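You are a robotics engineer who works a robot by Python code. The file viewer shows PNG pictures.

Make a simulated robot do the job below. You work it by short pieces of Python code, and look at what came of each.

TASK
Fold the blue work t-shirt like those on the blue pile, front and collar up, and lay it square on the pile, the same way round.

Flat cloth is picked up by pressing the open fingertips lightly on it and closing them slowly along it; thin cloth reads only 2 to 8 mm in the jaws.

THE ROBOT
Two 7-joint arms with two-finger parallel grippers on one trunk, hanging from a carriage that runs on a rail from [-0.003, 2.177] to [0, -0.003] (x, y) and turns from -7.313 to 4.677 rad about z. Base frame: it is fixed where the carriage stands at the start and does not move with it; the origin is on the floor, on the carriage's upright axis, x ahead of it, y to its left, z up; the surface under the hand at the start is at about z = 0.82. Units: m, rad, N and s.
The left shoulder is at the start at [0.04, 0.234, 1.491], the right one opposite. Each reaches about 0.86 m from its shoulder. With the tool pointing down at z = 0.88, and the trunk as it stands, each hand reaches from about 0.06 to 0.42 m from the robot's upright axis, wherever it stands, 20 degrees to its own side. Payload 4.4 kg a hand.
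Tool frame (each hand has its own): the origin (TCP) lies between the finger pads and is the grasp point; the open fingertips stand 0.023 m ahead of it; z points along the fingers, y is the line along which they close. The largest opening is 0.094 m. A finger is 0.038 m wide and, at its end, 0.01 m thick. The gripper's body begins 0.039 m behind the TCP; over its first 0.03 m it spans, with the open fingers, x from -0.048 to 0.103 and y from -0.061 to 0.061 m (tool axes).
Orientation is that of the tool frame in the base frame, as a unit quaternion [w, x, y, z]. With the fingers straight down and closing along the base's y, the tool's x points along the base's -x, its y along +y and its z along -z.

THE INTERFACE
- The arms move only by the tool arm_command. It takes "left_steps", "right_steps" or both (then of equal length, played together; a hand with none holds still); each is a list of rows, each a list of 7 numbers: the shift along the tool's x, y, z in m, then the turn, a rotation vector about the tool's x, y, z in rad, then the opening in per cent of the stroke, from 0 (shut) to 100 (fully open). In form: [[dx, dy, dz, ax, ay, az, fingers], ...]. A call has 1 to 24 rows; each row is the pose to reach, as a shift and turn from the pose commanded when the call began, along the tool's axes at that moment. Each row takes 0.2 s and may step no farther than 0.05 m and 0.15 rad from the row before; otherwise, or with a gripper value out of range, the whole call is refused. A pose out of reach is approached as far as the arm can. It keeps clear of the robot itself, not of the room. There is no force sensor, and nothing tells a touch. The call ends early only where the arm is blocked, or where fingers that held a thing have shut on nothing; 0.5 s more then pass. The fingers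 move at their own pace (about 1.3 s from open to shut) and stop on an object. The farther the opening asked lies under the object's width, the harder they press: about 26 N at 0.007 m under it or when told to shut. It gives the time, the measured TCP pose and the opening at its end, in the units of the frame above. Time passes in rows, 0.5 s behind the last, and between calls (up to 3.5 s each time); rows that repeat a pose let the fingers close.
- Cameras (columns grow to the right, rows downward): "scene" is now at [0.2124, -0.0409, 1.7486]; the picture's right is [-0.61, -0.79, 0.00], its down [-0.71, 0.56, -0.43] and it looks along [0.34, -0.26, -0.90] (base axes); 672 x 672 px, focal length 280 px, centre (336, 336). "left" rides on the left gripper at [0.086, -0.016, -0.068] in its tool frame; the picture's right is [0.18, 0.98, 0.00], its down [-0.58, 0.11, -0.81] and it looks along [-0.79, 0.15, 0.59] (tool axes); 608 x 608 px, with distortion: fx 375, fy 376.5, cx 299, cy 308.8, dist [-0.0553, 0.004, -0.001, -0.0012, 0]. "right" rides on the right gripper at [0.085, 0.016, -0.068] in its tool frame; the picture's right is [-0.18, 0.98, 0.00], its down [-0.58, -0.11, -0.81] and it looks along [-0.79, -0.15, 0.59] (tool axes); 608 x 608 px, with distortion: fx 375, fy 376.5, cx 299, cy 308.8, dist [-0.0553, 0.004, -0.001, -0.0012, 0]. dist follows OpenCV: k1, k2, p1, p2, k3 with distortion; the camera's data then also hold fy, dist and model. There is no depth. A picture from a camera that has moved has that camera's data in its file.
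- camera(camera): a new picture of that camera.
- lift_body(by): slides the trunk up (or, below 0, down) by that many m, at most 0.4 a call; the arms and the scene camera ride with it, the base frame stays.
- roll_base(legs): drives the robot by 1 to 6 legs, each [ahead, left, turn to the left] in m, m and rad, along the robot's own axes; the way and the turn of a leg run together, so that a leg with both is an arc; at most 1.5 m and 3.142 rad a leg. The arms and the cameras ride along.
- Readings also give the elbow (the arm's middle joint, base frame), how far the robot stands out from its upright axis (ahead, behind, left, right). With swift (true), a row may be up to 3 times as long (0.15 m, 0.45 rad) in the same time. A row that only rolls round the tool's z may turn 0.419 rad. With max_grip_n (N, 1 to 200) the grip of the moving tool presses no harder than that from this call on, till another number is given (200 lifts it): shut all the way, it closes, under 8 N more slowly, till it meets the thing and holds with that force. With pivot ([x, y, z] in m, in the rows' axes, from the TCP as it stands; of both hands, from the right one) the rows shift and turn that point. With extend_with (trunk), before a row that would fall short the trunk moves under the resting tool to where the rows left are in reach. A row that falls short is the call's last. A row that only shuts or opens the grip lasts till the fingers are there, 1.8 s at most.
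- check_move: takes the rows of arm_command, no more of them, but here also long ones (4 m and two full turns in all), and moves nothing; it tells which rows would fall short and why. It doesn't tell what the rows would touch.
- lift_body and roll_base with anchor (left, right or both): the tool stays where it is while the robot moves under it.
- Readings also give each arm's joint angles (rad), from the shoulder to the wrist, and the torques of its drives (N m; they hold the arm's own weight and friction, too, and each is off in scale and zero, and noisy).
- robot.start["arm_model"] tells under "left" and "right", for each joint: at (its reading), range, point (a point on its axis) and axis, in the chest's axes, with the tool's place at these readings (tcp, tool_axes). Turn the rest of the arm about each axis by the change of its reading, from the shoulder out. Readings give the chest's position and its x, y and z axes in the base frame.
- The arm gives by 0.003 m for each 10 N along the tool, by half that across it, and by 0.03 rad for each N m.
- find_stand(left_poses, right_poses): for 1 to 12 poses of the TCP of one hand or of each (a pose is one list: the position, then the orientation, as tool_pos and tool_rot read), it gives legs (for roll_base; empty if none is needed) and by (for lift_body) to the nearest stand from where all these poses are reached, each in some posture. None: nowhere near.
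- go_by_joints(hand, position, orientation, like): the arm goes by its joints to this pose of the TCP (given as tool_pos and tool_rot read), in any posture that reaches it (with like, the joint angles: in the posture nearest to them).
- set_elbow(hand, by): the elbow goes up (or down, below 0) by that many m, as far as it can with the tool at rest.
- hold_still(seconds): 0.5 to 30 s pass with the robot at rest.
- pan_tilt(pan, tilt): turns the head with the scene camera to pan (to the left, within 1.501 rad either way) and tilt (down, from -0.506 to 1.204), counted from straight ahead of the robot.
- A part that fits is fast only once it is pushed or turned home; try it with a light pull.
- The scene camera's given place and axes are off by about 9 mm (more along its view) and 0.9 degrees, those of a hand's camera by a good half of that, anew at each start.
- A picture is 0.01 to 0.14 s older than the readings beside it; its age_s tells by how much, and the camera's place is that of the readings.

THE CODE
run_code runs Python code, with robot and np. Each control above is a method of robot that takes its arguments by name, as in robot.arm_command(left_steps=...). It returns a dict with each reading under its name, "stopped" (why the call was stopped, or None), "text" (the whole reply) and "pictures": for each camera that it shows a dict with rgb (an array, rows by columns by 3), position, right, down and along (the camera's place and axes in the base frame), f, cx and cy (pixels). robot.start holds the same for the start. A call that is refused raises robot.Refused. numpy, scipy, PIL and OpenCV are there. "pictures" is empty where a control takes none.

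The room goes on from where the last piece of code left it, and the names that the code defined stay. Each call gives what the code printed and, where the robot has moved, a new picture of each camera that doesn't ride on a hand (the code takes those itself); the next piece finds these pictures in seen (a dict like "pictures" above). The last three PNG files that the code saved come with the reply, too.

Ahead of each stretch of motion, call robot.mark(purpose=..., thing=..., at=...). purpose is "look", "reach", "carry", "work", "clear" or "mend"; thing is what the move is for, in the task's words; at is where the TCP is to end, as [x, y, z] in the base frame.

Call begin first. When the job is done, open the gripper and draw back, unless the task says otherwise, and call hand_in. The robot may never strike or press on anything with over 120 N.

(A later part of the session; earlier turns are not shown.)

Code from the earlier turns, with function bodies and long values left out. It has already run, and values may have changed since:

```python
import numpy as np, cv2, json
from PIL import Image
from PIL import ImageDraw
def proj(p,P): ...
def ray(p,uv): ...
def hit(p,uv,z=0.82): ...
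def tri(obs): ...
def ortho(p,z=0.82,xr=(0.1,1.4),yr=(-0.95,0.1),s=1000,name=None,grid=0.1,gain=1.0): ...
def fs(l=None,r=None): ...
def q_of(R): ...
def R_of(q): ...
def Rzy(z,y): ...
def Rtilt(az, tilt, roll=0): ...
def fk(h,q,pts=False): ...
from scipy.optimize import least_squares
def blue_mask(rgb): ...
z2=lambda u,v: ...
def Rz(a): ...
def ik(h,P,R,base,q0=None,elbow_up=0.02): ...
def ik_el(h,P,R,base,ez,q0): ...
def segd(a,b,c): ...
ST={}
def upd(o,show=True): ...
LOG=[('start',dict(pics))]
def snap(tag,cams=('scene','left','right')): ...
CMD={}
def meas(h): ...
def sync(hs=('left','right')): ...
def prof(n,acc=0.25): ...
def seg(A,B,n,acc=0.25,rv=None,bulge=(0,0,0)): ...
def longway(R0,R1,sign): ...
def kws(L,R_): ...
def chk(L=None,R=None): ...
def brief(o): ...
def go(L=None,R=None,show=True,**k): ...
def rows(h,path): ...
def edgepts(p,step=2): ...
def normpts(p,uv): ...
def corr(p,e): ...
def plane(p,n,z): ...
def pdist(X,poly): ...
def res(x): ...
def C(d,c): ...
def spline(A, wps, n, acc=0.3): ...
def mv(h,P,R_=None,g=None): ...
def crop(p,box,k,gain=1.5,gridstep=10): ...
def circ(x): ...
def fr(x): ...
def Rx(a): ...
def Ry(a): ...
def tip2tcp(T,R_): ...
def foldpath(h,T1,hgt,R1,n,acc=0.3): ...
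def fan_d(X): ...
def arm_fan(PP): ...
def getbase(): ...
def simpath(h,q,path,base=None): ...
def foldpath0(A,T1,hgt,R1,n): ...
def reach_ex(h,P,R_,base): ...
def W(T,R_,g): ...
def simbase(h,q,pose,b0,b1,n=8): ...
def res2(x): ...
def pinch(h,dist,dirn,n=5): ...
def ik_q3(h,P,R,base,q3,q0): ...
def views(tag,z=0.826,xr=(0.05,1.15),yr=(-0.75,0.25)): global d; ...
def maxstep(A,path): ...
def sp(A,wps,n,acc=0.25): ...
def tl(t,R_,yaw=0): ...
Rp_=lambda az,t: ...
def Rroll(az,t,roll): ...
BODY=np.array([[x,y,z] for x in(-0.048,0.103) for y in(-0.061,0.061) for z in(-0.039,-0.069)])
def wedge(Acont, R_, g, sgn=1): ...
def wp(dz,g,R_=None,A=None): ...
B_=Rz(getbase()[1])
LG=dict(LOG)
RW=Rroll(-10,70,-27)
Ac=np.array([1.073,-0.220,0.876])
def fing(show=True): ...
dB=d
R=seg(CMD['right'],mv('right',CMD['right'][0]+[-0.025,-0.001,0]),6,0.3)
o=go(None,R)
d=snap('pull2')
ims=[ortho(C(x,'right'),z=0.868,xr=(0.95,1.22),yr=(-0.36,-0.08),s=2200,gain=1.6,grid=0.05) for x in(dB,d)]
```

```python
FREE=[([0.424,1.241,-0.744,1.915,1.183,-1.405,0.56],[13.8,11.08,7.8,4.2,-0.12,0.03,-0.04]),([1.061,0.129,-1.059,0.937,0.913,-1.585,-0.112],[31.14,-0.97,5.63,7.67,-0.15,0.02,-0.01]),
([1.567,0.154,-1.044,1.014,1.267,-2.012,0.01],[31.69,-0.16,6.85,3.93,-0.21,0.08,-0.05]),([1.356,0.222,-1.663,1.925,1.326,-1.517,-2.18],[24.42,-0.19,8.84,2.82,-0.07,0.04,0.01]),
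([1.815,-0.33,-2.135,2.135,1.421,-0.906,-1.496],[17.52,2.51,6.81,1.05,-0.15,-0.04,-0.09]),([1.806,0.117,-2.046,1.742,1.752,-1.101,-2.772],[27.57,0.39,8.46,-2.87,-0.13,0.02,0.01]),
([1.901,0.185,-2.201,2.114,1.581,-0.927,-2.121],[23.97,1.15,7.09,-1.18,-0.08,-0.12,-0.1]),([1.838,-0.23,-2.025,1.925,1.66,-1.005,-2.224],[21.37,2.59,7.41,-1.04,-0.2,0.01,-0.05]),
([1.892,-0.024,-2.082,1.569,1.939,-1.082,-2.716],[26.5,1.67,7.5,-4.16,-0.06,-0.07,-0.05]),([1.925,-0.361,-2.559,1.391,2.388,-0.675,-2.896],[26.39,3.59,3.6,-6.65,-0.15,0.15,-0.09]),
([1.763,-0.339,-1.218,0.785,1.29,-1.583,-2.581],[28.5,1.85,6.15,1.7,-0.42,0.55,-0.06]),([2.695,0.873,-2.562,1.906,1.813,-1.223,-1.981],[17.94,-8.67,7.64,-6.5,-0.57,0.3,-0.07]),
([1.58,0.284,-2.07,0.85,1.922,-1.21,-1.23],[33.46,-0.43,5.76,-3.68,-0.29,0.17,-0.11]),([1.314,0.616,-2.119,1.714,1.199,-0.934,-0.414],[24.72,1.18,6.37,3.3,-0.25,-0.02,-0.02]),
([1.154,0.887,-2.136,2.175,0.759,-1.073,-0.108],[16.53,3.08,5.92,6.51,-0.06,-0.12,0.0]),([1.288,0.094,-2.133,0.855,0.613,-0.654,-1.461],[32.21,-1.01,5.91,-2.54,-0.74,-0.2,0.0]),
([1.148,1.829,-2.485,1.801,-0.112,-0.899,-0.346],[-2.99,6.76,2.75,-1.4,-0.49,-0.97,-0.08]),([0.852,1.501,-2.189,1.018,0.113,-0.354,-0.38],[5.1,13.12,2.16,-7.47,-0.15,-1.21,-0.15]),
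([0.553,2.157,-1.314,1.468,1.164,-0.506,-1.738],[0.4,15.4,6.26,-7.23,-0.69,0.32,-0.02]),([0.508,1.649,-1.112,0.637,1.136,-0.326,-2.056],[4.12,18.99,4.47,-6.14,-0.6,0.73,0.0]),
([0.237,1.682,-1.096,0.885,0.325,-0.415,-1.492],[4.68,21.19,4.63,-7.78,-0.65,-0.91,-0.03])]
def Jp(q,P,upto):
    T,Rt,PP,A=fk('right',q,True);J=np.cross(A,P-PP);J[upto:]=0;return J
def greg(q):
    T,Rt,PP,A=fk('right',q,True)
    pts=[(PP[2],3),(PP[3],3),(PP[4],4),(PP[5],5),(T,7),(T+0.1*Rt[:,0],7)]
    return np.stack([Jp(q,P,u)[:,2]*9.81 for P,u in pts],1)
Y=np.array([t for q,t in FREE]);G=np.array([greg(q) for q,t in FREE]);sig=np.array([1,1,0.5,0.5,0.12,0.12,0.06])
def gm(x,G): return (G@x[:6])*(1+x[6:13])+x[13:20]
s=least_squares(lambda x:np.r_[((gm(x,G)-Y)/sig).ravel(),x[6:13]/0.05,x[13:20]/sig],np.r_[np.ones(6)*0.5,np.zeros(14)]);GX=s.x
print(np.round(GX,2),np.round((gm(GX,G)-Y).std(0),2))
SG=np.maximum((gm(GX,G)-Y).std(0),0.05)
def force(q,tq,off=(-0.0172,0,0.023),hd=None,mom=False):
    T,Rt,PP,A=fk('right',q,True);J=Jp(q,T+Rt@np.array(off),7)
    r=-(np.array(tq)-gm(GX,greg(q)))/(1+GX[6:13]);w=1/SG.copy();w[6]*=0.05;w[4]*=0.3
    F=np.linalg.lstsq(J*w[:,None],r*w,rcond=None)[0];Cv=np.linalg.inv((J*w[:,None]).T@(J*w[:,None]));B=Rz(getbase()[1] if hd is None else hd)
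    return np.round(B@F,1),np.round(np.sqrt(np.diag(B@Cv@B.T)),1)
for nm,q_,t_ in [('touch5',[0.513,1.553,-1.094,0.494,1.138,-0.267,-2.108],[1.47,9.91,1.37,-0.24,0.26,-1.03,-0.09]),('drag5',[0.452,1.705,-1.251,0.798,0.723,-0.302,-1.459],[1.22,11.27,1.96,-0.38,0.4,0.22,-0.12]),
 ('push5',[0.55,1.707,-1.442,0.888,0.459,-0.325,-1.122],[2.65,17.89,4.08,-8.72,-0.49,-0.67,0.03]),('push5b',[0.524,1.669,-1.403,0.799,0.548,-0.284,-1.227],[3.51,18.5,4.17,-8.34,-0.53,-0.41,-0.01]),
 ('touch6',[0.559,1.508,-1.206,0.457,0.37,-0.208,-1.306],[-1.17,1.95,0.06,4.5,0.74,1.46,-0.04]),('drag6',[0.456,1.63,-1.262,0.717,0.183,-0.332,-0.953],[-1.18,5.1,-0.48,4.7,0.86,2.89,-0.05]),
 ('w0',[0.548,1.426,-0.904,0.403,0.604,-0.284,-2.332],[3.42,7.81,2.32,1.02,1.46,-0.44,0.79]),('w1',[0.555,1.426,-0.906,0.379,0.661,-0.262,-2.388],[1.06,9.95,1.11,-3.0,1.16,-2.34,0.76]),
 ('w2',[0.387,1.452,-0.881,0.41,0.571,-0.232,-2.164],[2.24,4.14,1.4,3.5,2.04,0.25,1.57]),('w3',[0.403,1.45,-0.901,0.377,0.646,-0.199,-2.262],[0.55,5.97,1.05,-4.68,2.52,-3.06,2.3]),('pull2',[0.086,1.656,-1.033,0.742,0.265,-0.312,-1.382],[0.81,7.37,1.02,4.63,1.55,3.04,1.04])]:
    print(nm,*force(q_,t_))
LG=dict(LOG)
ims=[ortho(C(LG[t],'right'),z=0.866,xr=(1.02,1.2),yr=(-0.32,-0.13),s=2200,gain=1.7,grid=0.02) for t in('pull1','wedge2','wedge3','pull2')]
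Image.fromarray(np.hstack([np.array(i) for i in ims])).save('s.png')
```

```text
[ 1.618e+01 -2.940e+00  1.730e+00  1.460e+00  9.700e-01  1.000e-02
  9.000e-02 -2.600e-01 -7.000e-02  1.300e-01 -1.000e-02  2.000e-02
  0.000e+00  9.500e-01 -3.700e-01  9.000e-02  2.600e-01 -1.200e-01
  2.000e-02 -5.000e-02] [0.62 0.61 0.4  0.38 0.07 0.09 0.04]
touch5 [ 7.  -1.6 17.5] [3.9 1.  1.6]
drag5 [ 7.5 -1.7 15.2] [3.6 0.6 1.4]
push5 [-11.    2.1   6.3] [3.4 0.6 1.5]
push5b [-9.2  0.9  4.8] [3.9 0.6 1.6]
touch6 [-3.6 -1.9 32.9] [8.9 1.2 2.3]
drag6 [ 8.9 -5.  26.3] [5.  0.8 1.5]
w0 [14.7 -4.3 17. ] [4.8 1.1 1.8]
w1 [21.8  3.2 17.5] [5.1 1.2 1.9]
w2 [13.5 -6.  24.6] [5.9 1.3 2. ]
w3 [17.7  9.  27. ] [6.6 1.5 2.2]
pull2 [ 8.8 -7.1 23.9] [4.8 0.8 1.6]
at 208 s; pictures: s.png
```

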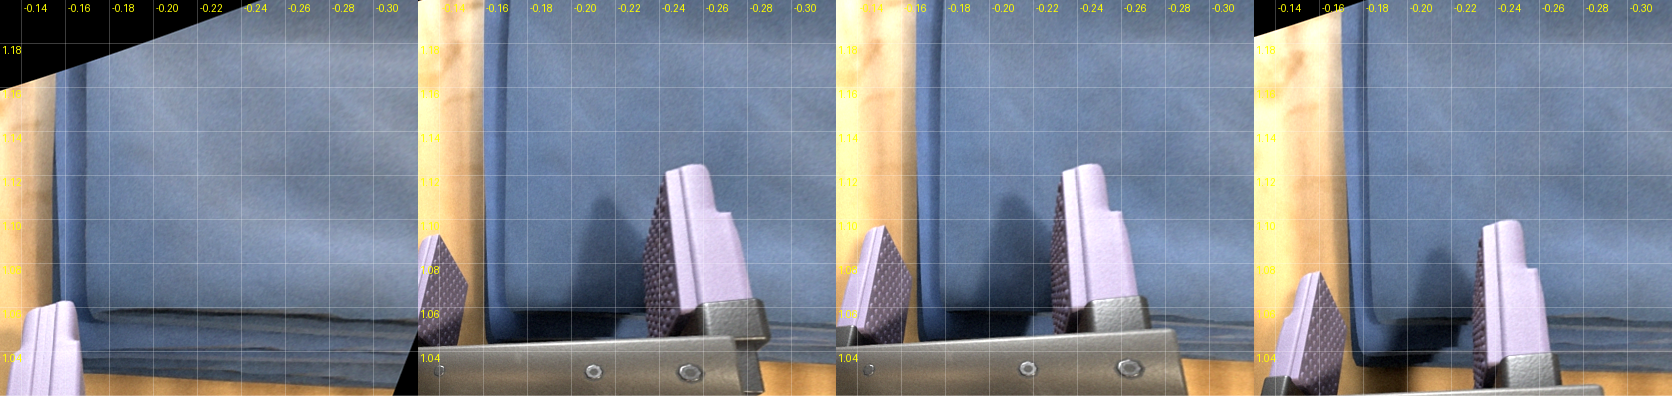

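```python
from PIL import Image
o=robot.camera(camera="scene")
print(o['text'][:3000])
Image.fromarray(o['pictures']['scene']['rgb']).save('s_now.png')
o2=robot.camera(camera="right")
Image.fromarray(o2['pictures']['right']['rgb']).save('r_now.png')
Image.fromarray(robot.start['pictures']['scene']['rgb']).save('s_start.png')
import os
print(os.getcwd(), sorted(os.listdir('.'))[:200])
```

```text
taken
/workdir/runs/start0 ['.link', '.mark', '.new', '.shown', 'l.png', 'now.json', 'pics', 'printed.txt', 'r.png', 'r_now.png', 's.png', 's_now.png', 's_start.png']
at 208 s; pictures: s_now.png, r_now.png, s_start.png
```

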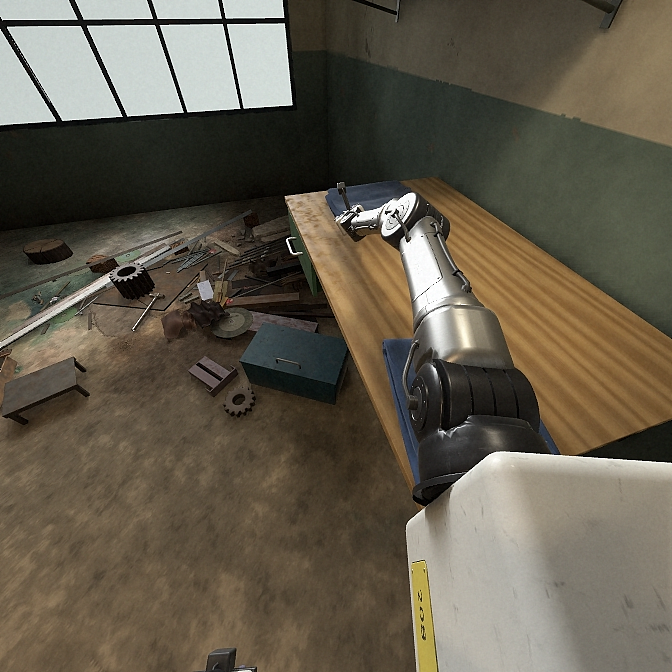

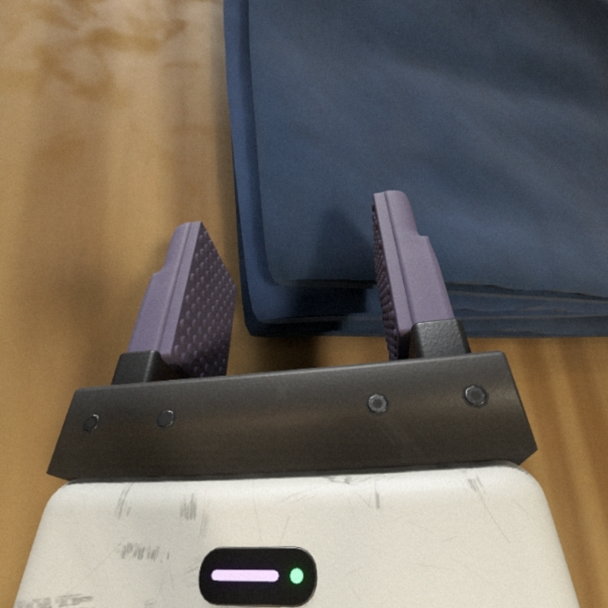

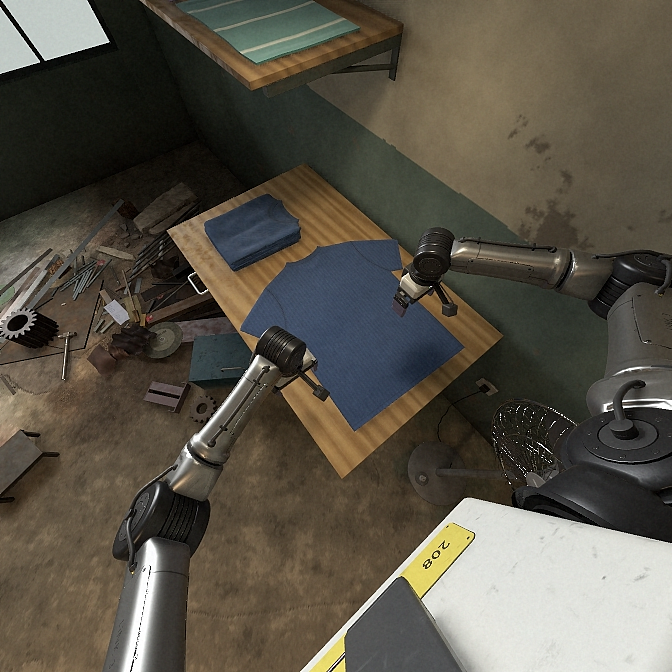

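```python
import inspect
import json
def Fnow(): return force(np.array(ST['right_joint angles']),np.array(ST['right_joint torques']))
print('before',Fnow());fing()
P0,R0,g0=CMD['right']
robot.mark(purpose="work",thing="blue pile",at=[float(x) for x in P0+[0,0.03,0]])
o=go(R=seg(CMD['right'],(P0+[0,0.03,0],R0,g0),4,0))
print('after',Fnow());fing()
d=snap('lat1')
Image.fromarray(np.hstack([LOG[-2][1]['right']['rgb'],d['right']['rgb']])).save('l.png')
```

```text
before (array([ 8.8, -7.1, 23.9]), array([4.8, 0.8, 1.6]))
A [ 1.0568 -0.2247  0.8752] B [ 1.0574 -0.175   0.8499] g 0.0557 mast tilt [-3.2e-03  7.0e-04  1.0e+00]
left [0.072, 0.3196, 0.6692] cmd [0.0679 0.3232 0.67  ] w 0.0128 q [0.965, 0.478, -1.651, 2.084, 0.92, -1.531, 0.194] tq [15.59, -0.25, 6.12, 2.63, 0.09, -0.34, 0.26] el [-0.237, 0.438, 0.863]
right [1.0391, -0.164, 0.8833] cmd [ 1.0333 -0.156   0.8687] w 0.0579 q [0.098, 1.649, -0.942, 0.794, 0.335, -0.403, -1.536] tq [4.28, 5.33, 3.87, 8.03, 1.38, 5.09, 1.08] el [0.59, -0.165, 1.068]
t 209.0 stopped None chest [0.003, -0.003, 1.0625] ["right joints allow a turn about the tool's z of: [4.538, -2.793]"]
after (array([-13.9, -17.7,  30.6]), array([3.7, 0.7, 1.3]))
A [ 1.0536 -0.2013  0.8753] B [ 1.0551 -0.1499  0.8485] g 0.0579 mast tilt [-0.0025  0.0022  1.    ]
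at 209 s; pictures: scene, l.png
```

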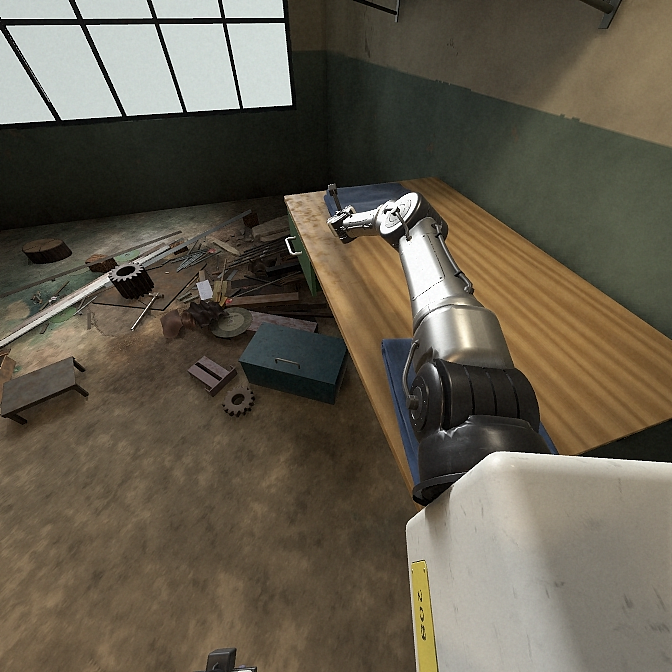

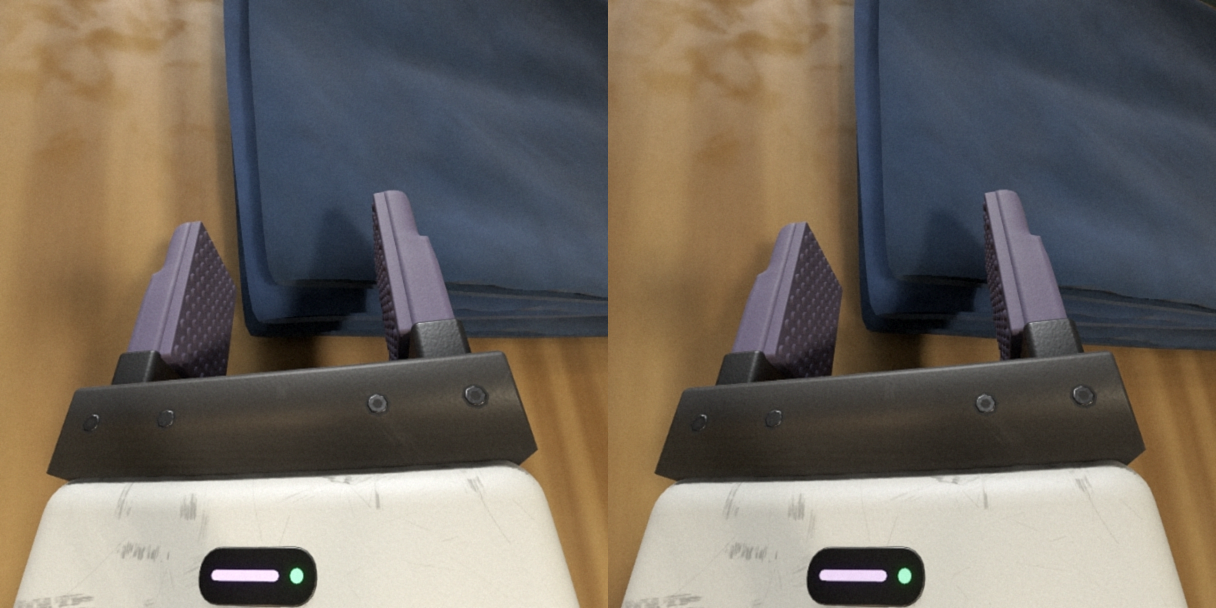

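```python
ims=[]
for tag in ('pull2','lat1'):
    dd=[l[1] for l in LOG if l[0]==tag][-1]
    ortho(C(dd,'right'),z=0.876,xr=(1.0,1.3),yr=(-0.42,-0.12),s=2000,name='t.png',gain=1.5)
    ims.append(np.array(Image.open('t.png').convert('RGB')))
Image.fromarray(np.hstack(ims)).save('l.png');os.remove('t.png')
```

```text
at 209 s; pictures: l.png
```

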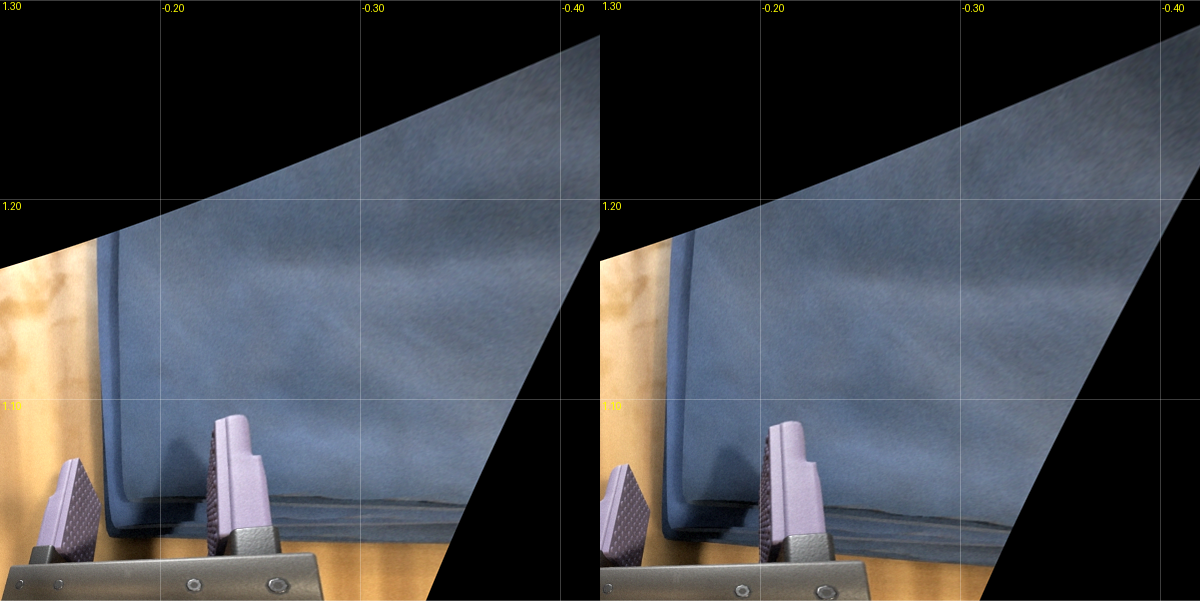

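```python
ims=[]
for tag in ('touch6','drag6','wedge1','pull1','wedge2','wedge3','pull2','lat1'):
    dd=[l[1] for l in LOG if l[0]==tag][-1]
    I=ortho(C(dd,'right'),z=0.876,xr=(1.0,1.2),yr=(-0.32,-0.12),s=1800,gain=1.5,grid=0.05)
    ImageDraw.Draw(I).text((150,15),tag,fill=(255,0,0))
    ims.append(np.array(I.convert('RGB'))[:360,:360])
    print(tag,np.round(dd['right']['position'],4),np.round(dd['right']['along'],3))
Image.fromarray(np.vstack([np.hstack(ims[:4]),np.hstack(ims[4:])])).save('l.png')
```

```text
touch6 [ 1.0225 -0.1913  0.9985] [ 0.381  0.087 -0.92 ]
drag6 [ 1.0037 -0.1877  0.9982] [ 0.384  0.087 -0.92 ]
wedge1 [ 1.0376 -0.1228  0.9862] [ 0.264 -0.308 -0.914]
pull1 [ 0.9935 -0.1206  0.9756] [ 0.25  -0.285 -0.925]
wedge2 [ 1.0322 -0.1445  0.9772] [ 0.271 -0.314 -0.91 ]
wedge3 [ 1.0328 -0.1475  0.9796] [ 0.274 -0.328 -0.904]
pull2 [ 1.0083 -0.1551  0.9838] [ 0.274 -0.303 -0.913]
lat1 [ 1.006  -0.1289  0.9826] [ 0.271 -0.314 -0.91 ]
at 209 s; pictures: l.png
```

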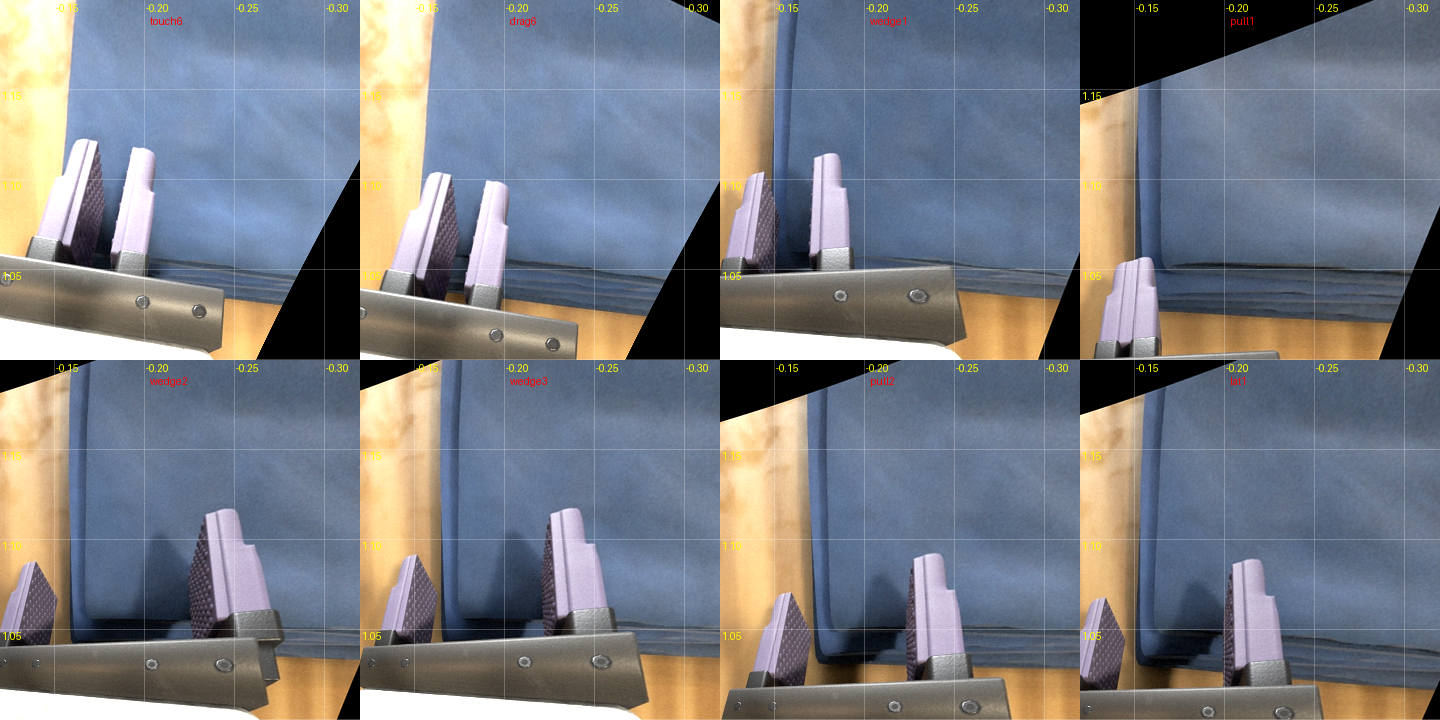

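```python
P0,R0,g0=CMD['right']
P1=P0+[0,-0.002,-0.005];P2=P1+[-0.025,0.008,-0.002]
robot.mark(purpose="work",thing="blue pile",at=[float(x) for x in P2])
o=go(R=[(P1,R0,g0)]+seg((P1,R0,g0),(P2,R0,g0),5,0))
print('after',Fnow());fing()
def pv(tags,xr=(0.95,1.2),yr=(-0.33,-0.08),s=1800):
    ims=[]
    for tag in tags:
        dd=[l[1] for l in LOG if l[0]==tag][-1]
        I=ortho(C(dd,'right'),z=0.876,xr=xr,yr=yr,s=s,gain=1.5,grid=0.05)
        ImageDraw.Draw(I).text((150,15),tag,fill=(255,0,0))
        ims.append(np.array(I.convert('RGB')))
    Image.fromarray(np.hstack(ims)).save('l.png')
d=snap('pull3');pv(['lat1','pull3'])
```

```text
left [0.0683, 0.3231, 0.67] cmd [0.0679 0.3232 0.67  ] w 0.0128 q [0.965, 0.478, -1.651, 2.084, 0.92, -1.531, 0.194] tq [16.13, -0.12, 6.38, 2.22, 0.14, -0.34, 0.33] el [-0.237, 0.438, 0.863]
right [1.0073, -0.1491, 0.8596] cmd [ 1.0083 -0.15    0.8617] w 0.0541 q [0.089, 1.723, -1.065, 0.995, 0.236, -0.476, -1.269] tq [5.88, 20.99, 4.28, -8.34, -0.55, -1.04, -0.01] el [0.587, -0.17, 1.093]
t 211.3 stopped None chest [0.0003, -0.0004, 1.0624] ["right joints allow a turn about the tool's z of: [4.538, -2.967]"]
after (array([-3.7,  0.9,  2.4]), array([3.1, 0.7, 1.3]))
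A [ 1.0221 -0.184   0.8489] B [ 1.0221 -0.1351  0.8258] g 0.0541 mast tilt [-2.e-04  1.e-04  1.e+00]
at 211 s; pictures: scene, l.png
```

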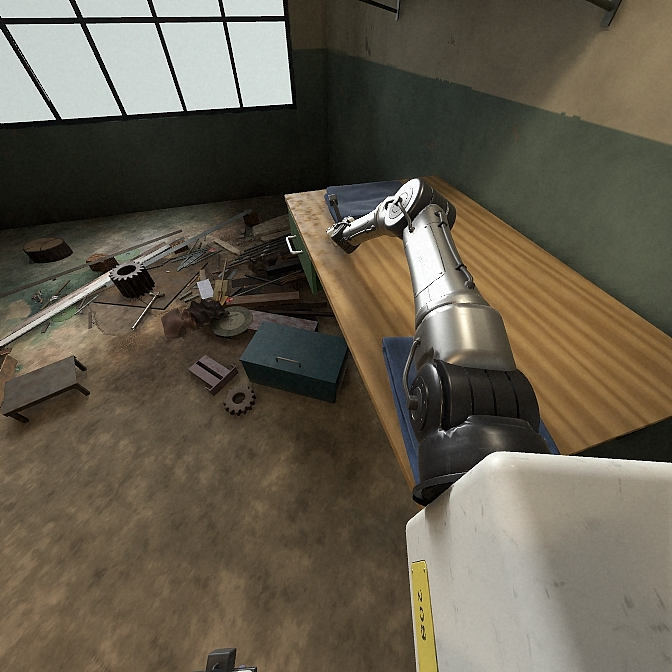

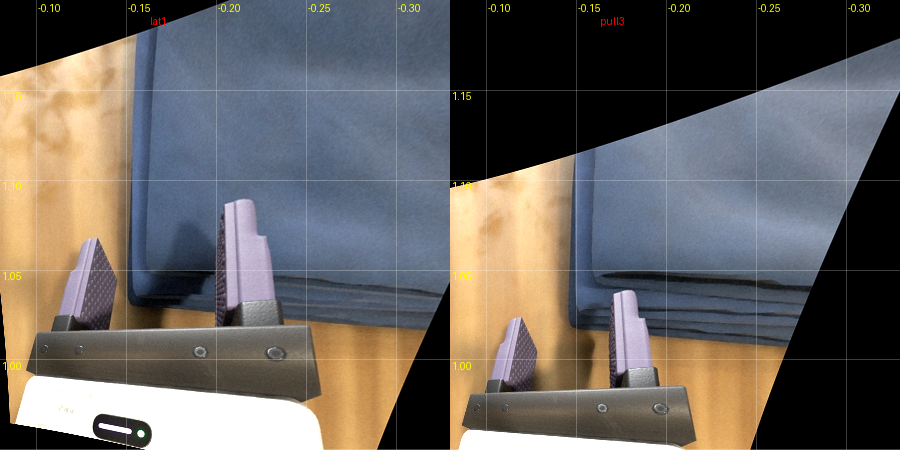

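```python
RW=Rroll(-10,70,-32);Ac=np.array([1.085,-0.19,0.876]);g=0.055
A0=CMD['right']
w1=wp(0.014,g,RW,Ac+[-0.05,0.005,0]);w2=wp(0.010,g,RW,Ac+[-0.01,0,0]);w3=wp(-0.004,g,RW,Ac+[-0.002,0,0]);w4=wp(-0.021,g,RW,Ac+[-0.007,0,0])
path=sp(A0,[w1,w2,w3],7)+seg(w3,w4,3,0)
print([round(reach_ex('right',p[0],p[1],getbase()),3) for p in path])
r=chk(R=path)
```

```text
[np.float64(0.645), np.float64(0.645), np.float64(0.651), np.float64(0.667), np.float64(0.688), np.float64(0.698), np.float64(0.701), np.float64(0.7), np.float64(0.7), np.float64(0.699)]
CHECK every row is in reach
at 211 s; pictures: scene
```

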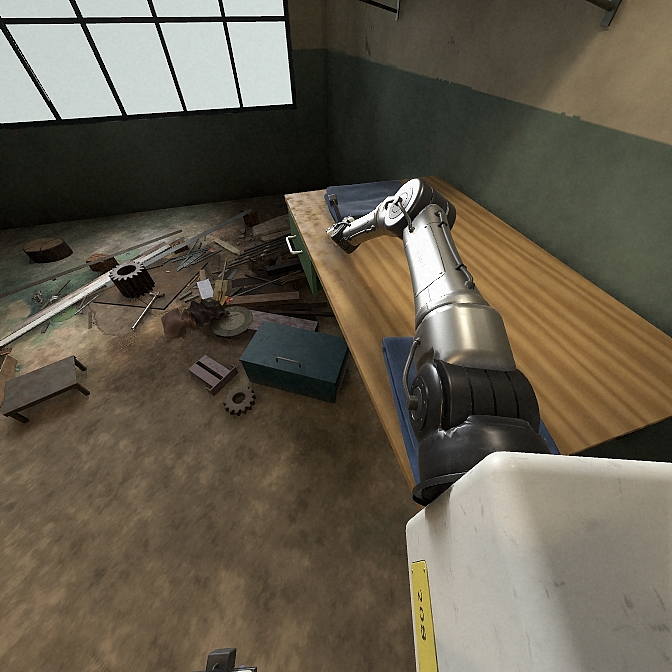

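```python
for P_,R_,g_ in path:
    gg=g_/100*0.094;print(np.round(P_+R_@[-0.0172,gg/2,0.023],4),np.round(P_+R_@[-0.0172,-gg/2,0.023],4))
ok=all((P_+R_@[-0.0172,g_/100*0.047,0.023])[2]>0.879 or (P_+R_@[-0.0172,g_/100*0.047,0.023])[0]<1.036 or (P_+R_@[-0.0172,g_/100*0.047,0.023])[0]>1.07 for P_,R_,g_ in path)
print(ok)
if ok:
    robot.mark(purpose="reach",thing="blue pile",at=[float(x) for x in w4[0]])
    o=go(R=path);print(Fnow());fing()
    d=snap('press4');pv(['pull3','press4'])
```

```text
[ 1.0235 -0.1849  0.859 ] [ 1.0232 -0.1363  0.8351]
[ 1.0275 -0.1849  0.8795] [ 1.0263 -0.1369  0.8533]
[ 1.0352 -0.185   0.89  ] [ 1.0335 -0.1373  0.8626]
[ 1.0519 -0.1872  0.8892] [ 1.0502 -0.1395  0.8618]
[ 1.072  -0.1899  0.8868] [ 1.0703 -0.1422  0.8594]
[ 1.0809 -0.19    0.8777] [ 1.0792 -0.1423  0.8503]
[ 1.083 -0.19   0.872] [ 1.0813 -0.1423  0.8446]
[ 1.0813 -0.19    0.8663] [ 1.0796 -0.1423  0.8389]
[ 1.0797 -0.19    0.8607] [ 1.0779 -0.1423  0.8333]
[ 1.078 -0.19   0.855] [ 1.0763 -0.1423  0.8276]
True
left [0.0745, 0.3222, 0.6693] cmd [0.0679 0.3232 0.67  ] w 0.0128 q [0.963, 0.476, -1.653, 2.082, 0.918, -1.529, 0.194] tq [15.85, -0.25, 6.1, 2.32, 0.18, -0.3, 0.32] el [-0.238, 0.437, 0.862]
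right [1.0711, -0.1581, 0.88] cmd [ 1.0624 -0.1543  0.8629] w 0.0576 q [0.356, 1.377, -0.468, 0.38, 0.436, -0.288, -2.501] tq [0.27, -1.15, 0.44, 1.37, 2.89, -2.03, 1.55] el [0.594, -0.125, 0.992]
t 214.1 stopped None chest [0.005, -0.001, 1.0625] ["right joints allow a turn about the tool's z of: [6.283, -0.698]"]
(array([22.3, -4.3, 33.1]), array([4.5, 1.1, 1.6]))
A [ 1.0869 -0.1952  0.8749] B [ 1.0862 -0.1466  0.844 ] g 0.0576 mast tilt [-4.1e-03  7.0e-04  1.0e+00]
at 214 s; pictures: scene, l.png
```

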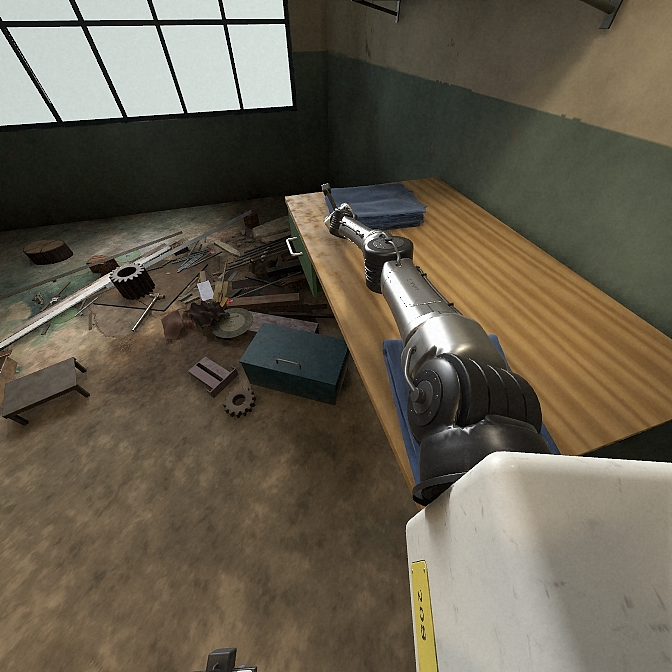

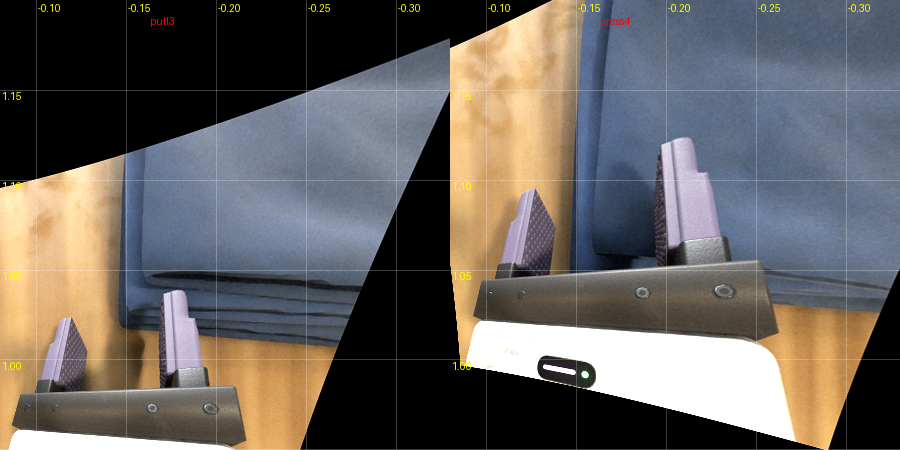

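```python
P0,R0,g0=CMD['right']
P1=P0+[-0.004,0.001,-0.005];P2=P0+[-0.032,0.014,-0.006]
robot.mark(purpose="work",thing="blue pile",at=[float(x) for x in P2])
o=go(R=[(P1,R0,g0)]+seg((P1,R0,g0),(P2,R0,g0),4,0))
print('after',Fnow());fing()
d=snap('pull4');pv(['press4','pull4'])
```

```text
left [0.0774, 0.3214, 0.6698] cmd [0.0679 0.3232 0.67  ] w 0.0128 q [0.965, 0.476, -1.651, 2.084, 0.92, -1.531, 0.194] tq [15.67, -0.19, 5.93, 1.95, 0.12, -0.25, 0.18] el [-0.237, 0.438, 0.863]
right [1.0452, -0.1417, 0.8793] cmd [ 1.0304 -0.1403  0.8569] w 0.0582 q [-0.323, 1.641, -0.536, 0.794, 0.272, -0.421, -1.557] tq [-0.52, -1.64, -0.27, 12.47, 3.35, 4.63, 1.67] el [0.593, -0.155, 1.063]
t 215.6 stopped None chest [0.0071, -0.0017, 1.0624] ["right joints allow a turn about the tool's z of: [4.538, -2.443]"]
after (array([15.2, -9. , 38.8]), array([3.7, 0.6, 1.3]))
A [ 1.0616 -0.1789  0.8747] B [ 1.0607 -0.1298  0.8434] g 0.0582 mast tilt [-0.0059  0.0011  1.    ]
at 216 s; pictures: scene, l.png
```

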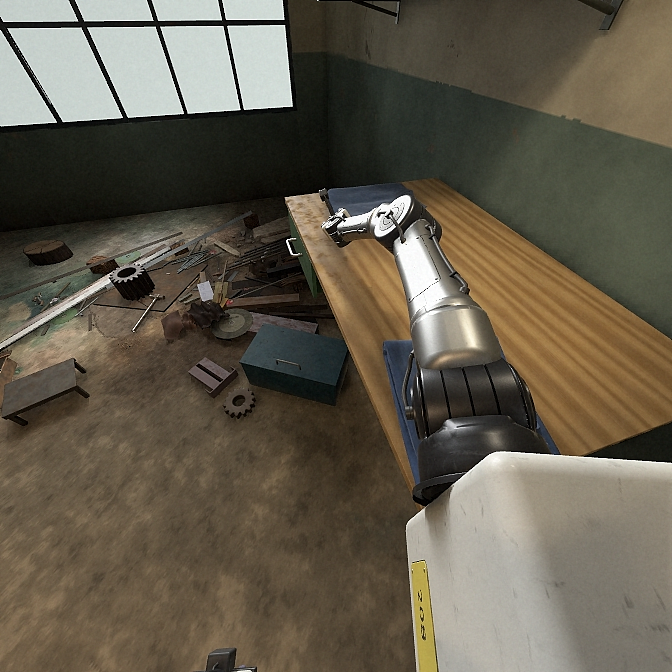

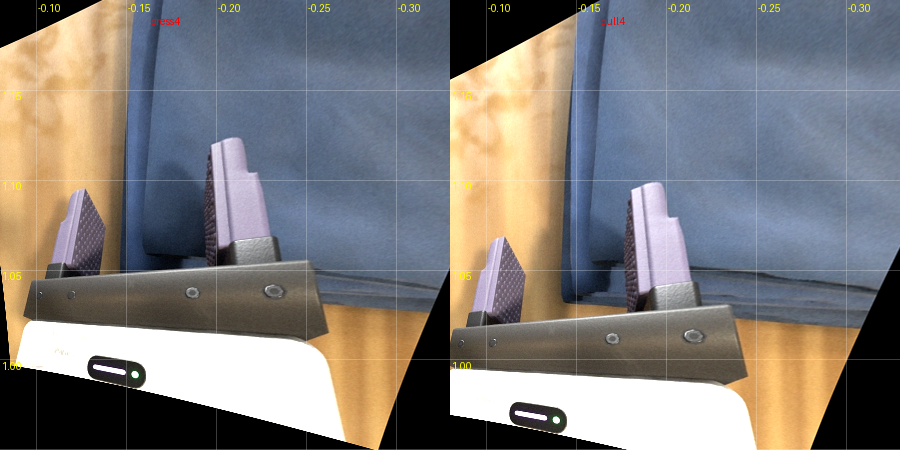

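```python
def F2(k=7.4e-5):
    F,_=Fnow();ax=np.array(ST['chest axes'])[2];P_,Rw=meas('right');g=ST['right_grip_width'];A=P_+Rw@[-0.0172,g/2,0.023]
    cp=np.array(ST['chest position']);by,hd,cz=getbase();S=Rz(hd)@[0.04,-0.234,0]+[0,by,cz]
    lx,lz=A[0]-S[0],S[2]-A[2]
    tx=0.5*(-(ax[0]+0.0002)+(cp[0]-0.0003)/1.2);ty=0.5*((ax[1]-0.0001)-(cp[1]-by+0.0004-0.0013)/1.2)
    Ms=F[2]*lx+F[0]*lz
    Fx,N=np.linalg.solve([[lz,lx],[1.385,A[0]]],[Ms,tx/k])
    Fy=-((ax[1]-0.0001)/k+A[1]*N)/1.385
    return 'Fx %.1f Fy(mast) %.1f Fy(tq) %.1f N %.1f'%(Fx,Fy,F[1],N)
print(F2())
P0,R0,g0=CMD['right']
P1=P0+[0.008,0.002,0.011];P2=P1+[0.0,0.026,0.0]
robot.mark(purpose="work",thing="blue pile",at=[float(x) for x in P2])
o=go(R=[(P1,R0,g0)]+seg((P1,R0,g0),(P2,R0,g0),4,0))
print('after',Fnow(),F2());fing()
d=snap('lat2');pv(['pull4','lat2'])
```

```text
Fx 27.9 Fy(mast) -5.1 Fy(tq) -9.0 N 35.9
left [0.072, 0.3201, 0.6694] cmd [0.0679 0.3232 0.67  ] w 0.0128 q [0.965, 0.478, -1.651, 2.084, 0.92, -1.531, 0.194] tq [15.49, -0.59, 6.65, 2.63, 0.19, -0.19, 0.24] el [-0.237, 0.438, 0.863]
right [1.0438, -0.1177, 0.8804] cmd [ 1.0384 -0.1123  0.8679] w 0.0582 q [-0.237, 1.566, -0.34, 0.785, 0.365, -0.496, -1.909] tq [4.25, 7.48, 3.3, 8.03, 2.09, 4.09, 1.02] el [0.592, -0.157, 1.043]
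t 217.3 stopped None chest [0.003, -0.0026, 1.0624] ["right joints allow a turn about the tool's z of: [6.283, -1.047]"]
after (array([-11. , -15.2,  30.4]), array([2.9, 0.6, 1. ])) Fx 1.0 Fy(mast) -15.4 Fy(tq) -15.2 N 27.7
A [ 1.0594 -0.1551  0.875 ] B [ 1.0587 -0.1057  0.8443] g 0.0582 mast tilt [-0.0025  0.002   1.    ]
at 217 s; pictures: scene, l.png
```

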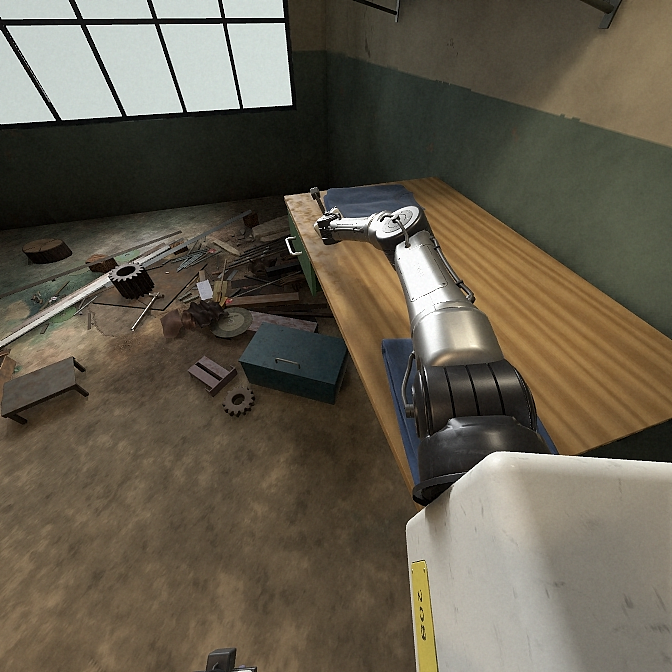

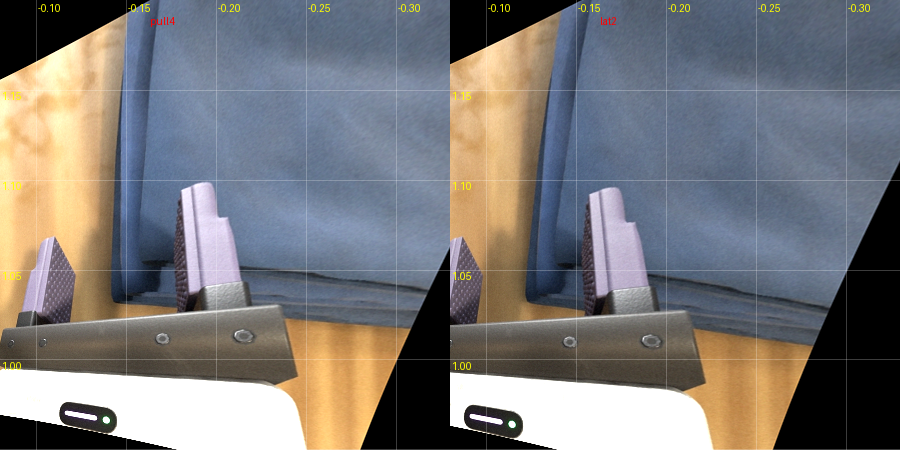

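```python
P0,R0,g0=CMD['right']
P2=P0+[-0.013,0.026,0.003]
robot.mark(purpose="work",thing="blue pile",at=[float(x) for x in P2])
o=go(R=seg((P0,R0,g0),(P2,R0,g0),4,0))
print('after',Fnow(),F2());fing()
d=snap('lat3');pv(['lat2','lat3'])
```

```text
left [0.0688, 0.3231, 0.6703] cmd [0.0679 0.3232 0.67  ] w 0.0128 q [0.967, 0.478, -1.649, 2.087, 0.923, -1.534, 0.195] tq [15.78, -1.08, 5.52, 2.27, 0.02, -0.28, 0.3] el [-0.237, 0.438, 0.862]
right [1.0251, -0.085, 0.8693] cmd [ 1.0254 -0.0863  0.8709] w 0.0541 q [-0.38, 1.649, -0.351, 0.916, 0.393, -0.545, -1.719] tq [7.48, 18.84, 5.8, -6.92, -0.51, -0.38, -0.09] el [0.595, -0.149, 1.067]
t 218.6 stopped None chest [0.0007, -0.0004, 1.0612] ["right joints allow a turn about the tool's z of: [4.712, -2.443]"]
after (array([-5.7,  0.4,  3.8]), array([2.6, 0.5, 1. ])) Fx 1.6 Fy(mast) 0.2 Fy(tq) 0.4 N 2.0
A [ 1.0409 -0.1202  0.8613] B [ 1.0391 -0.0734  0.8343] g 0.0541 mast tilt [-5.e-04  1.e-04  1.e+00]
at 219 s; pictures: scene, l.png
```

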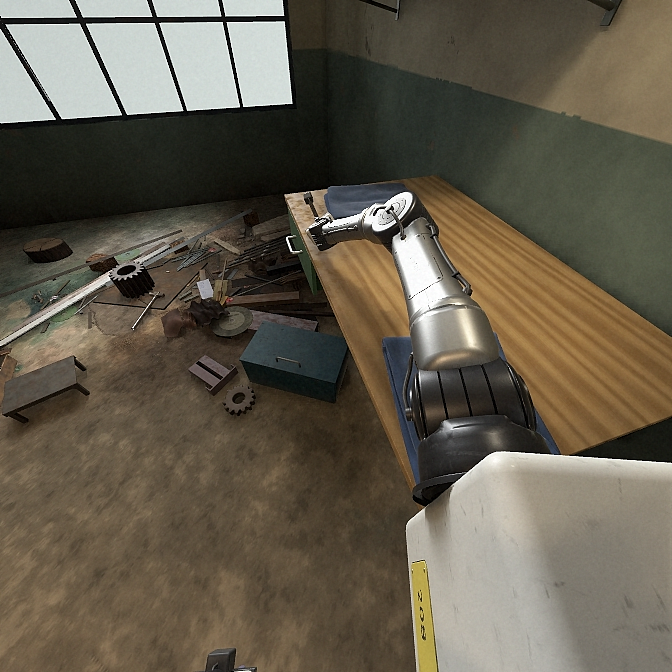

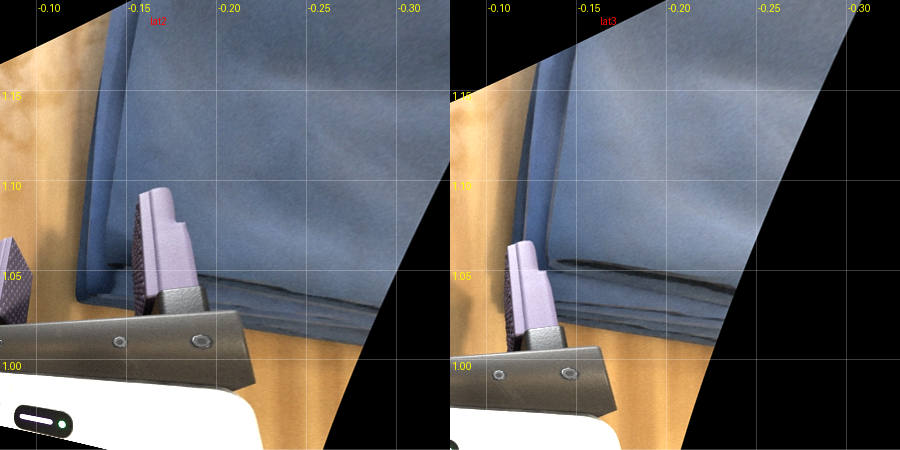

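```python
RW=Rroll(-10,73,-30);Ac=np.array([1.080,-0.168,0.876]);g=0.055
A0=CMD['right']
w1=wp(0.016,g,RW,np.array([1.036,-0.122,0.876]));w2=wp(0.014,g,RW,Ac+[-0.008,0.004,0]);w3=wp(0.0,g,RW,Ac+[-0.002,0,0]);w4=wp(-0.023,g,RW,Ac+[-0.005,0.004,0])
path=sp(A0,[w1,w2,w3],7)+seg(w3,w4,3,0)
print([round(reach_ex('right',p[0],p[1],getbase()),3) for p in path])
for P_,R_,g_ in path:
    gg=g_/100*0.094;print(np.round(P_+R_@[-0.0172,gg/2,0.023],4),np.round(P_+R_@[-0.0172,-gg/2,0.023],4))
r=chk(R=path)
if 'every row' in r['text']:
    robot.mark(purpose="reach",thing="blue pile",at=[float(x) for x in w4[0]])
    o=go(R=path);print(Fnow(),F2());fing()
    d=snap('press5');pv(['lat3','press5'])
```

```text
[np.float64(0.653), np.float64(0.646), np.float64(0.648), np.float64(0.663), np.float64(0.68), np.float64(0.689), np.float64(0.692), np.float64(0.692), np.float64(0.693), np.float64(0.693)]
[ 1.0389 -0.122   0.8705] [ 1.0377 -0.0742  0.8434]
[ 1.0362 -0.122   0.889 ] [ 1.0363 -0.0738  0.8625]
[ 1.039  -0.1259  0.8919] [ 1.0394 -0.0776  0.8656]
[ 1.0533 -0.1435  0.8915] [ 1.0536 -0.0952  0.8652]
[ 1.0688 -0.1611  0.8904] [ 1.0692 -0.1128  0.8641]
[ 1.0762 -0.167   0.8823] [ 1.0765 -0.1187  0.856 ]
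[ 1.078 -0.168  0.876] [ 1.0784 -0.1197  0.8497]
[ 1.077  -0.1667  0.8683] [ 1.0774 -0.1184  0.842 ]
[ 1.076  -0.1653  0.8607] [ 1.0764 -0.117   0.8344]
[ 1.075 -0.164  0.853] [ 1.0754 -0.1157  0.8267]
CHECK every row is in reach
left [0.0745, 0.3221, 0.6694] cmd [0.0679 0.3232 0.67  ] w 0.0128 q [0.963, 0.478, -1.651, 2.084, 0.92, -1.531, 0.194] tq [15.95, -0.49, 7.12, 2.39, 0.12, -0.43, 0.26] el [-0.237, 0.438, 0.862]
right [1.0672, -0.1291, 0.8797] cmd [ 1.0593 -0.1283  0.8608] w 0.0579 q [0.141, 1.33, -0.066, 0.532, 0.087, -0.387, -2.33] tq [-1.15, -1.37, -0.09, -0.65, 3.55, -1.02, 1.69] el [0.588, -0.136, 0.976]
t 221.8 stopped None chest [0.0049, -0.0011, 1.0622] ["right joints allow a turn about the tool's z of: [6.283, -0.873]"]
(array([ 7.1, -1.5, 37.5]), array([3.7, 0.8, 1.2])) Fx 8.7 Fy(mast) -1.4 Fy(tq) -1.5 N 37.2
A [ 1.0834 -0.1662  0.8749] B [ 1.0844 -0.1167  0.8449] g 0.0579 mast tilt [-4.1e-03  7.0e-04  1.0e+00]
at 222 s; pictures: scene, l.png
```

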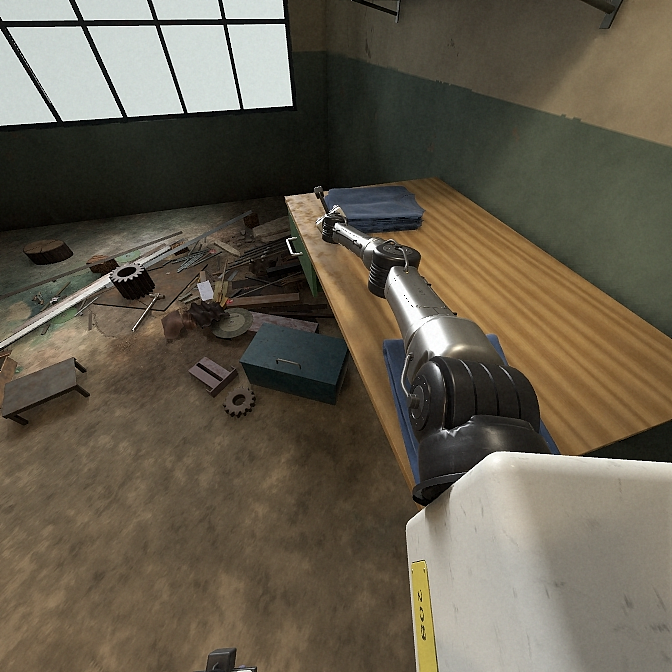

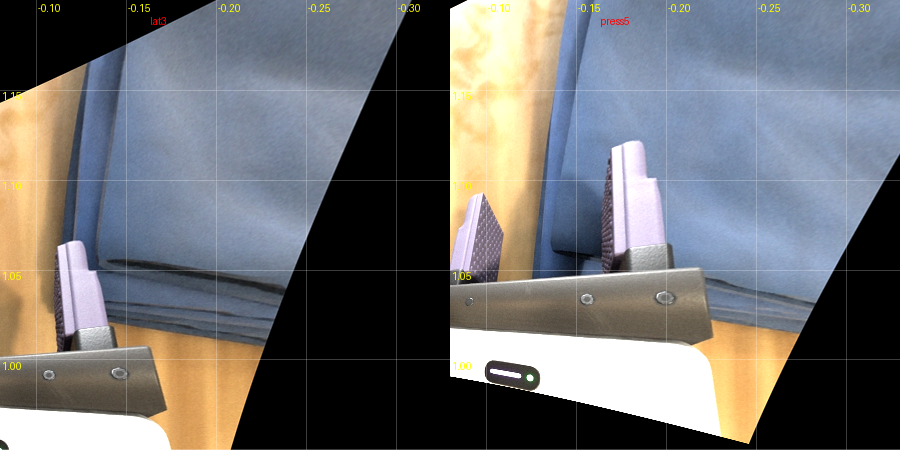

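```python
P0,R0,g0=CMD['right']
P1=P0+[-0.003,-0.001,-0.007];P2=P0+[-0.028,-0.013,-0.009]
robot.mark(purpose="work",thing="blue pile",at=[float(x) for x in P2])
o=go(R=[(P1,R0,g0)]+seg((P1,R0,g0),(P2,R0,g0),6,0))
print('after',Fnow(),F2());fing()
d=snap('pull5');pv(['press5','pull5'])
```

```text
left [0.0787, 0.3216, 0.6697] cmd [0.0679 0.3232 0.67  ] w 0.0128 q [0.963, 0.478, -1.651, 2.084, 0.92, -1.531, 0.194] tq [16.28, -0.33, 5.92, 2.19, 0.05, -0.41, 0.26] el [-0.238, 0.438, 0.862]
right [1.0452, -0.1356, 0.8781] cmd [ 1.0313 -0.1413  0.8518] w 0.0592 q [-0.548, 1.368, 0.363, 0.812, 0.042, -0.511, -2.053] tq [-6.52, -10.29, -5.51, 2.24, 6.27, 1.31, 2.28] el [0.575, -0.187, 0.992]
t 223.6 stopped None chest [0.0082, -0.0015, 1.0623] ["right joints allow a turn about the tool's z of: [6.283, -1.396]"]
after (array([-1.6, -1.2, 57.5]), array([2.9, 0.6, 1. ])) Fx 24.8 Fy(mast) -2.3 Fy(tq) -1.2 N 51.5
A [ 1.0617 -0.1732  0.8745] B [ 1.0629 -0.1231  0.843 ] g 0.0592 mast tilt [-0.0068  0.001   1.    ]
at 224 s; pictures: scene, l.png
```

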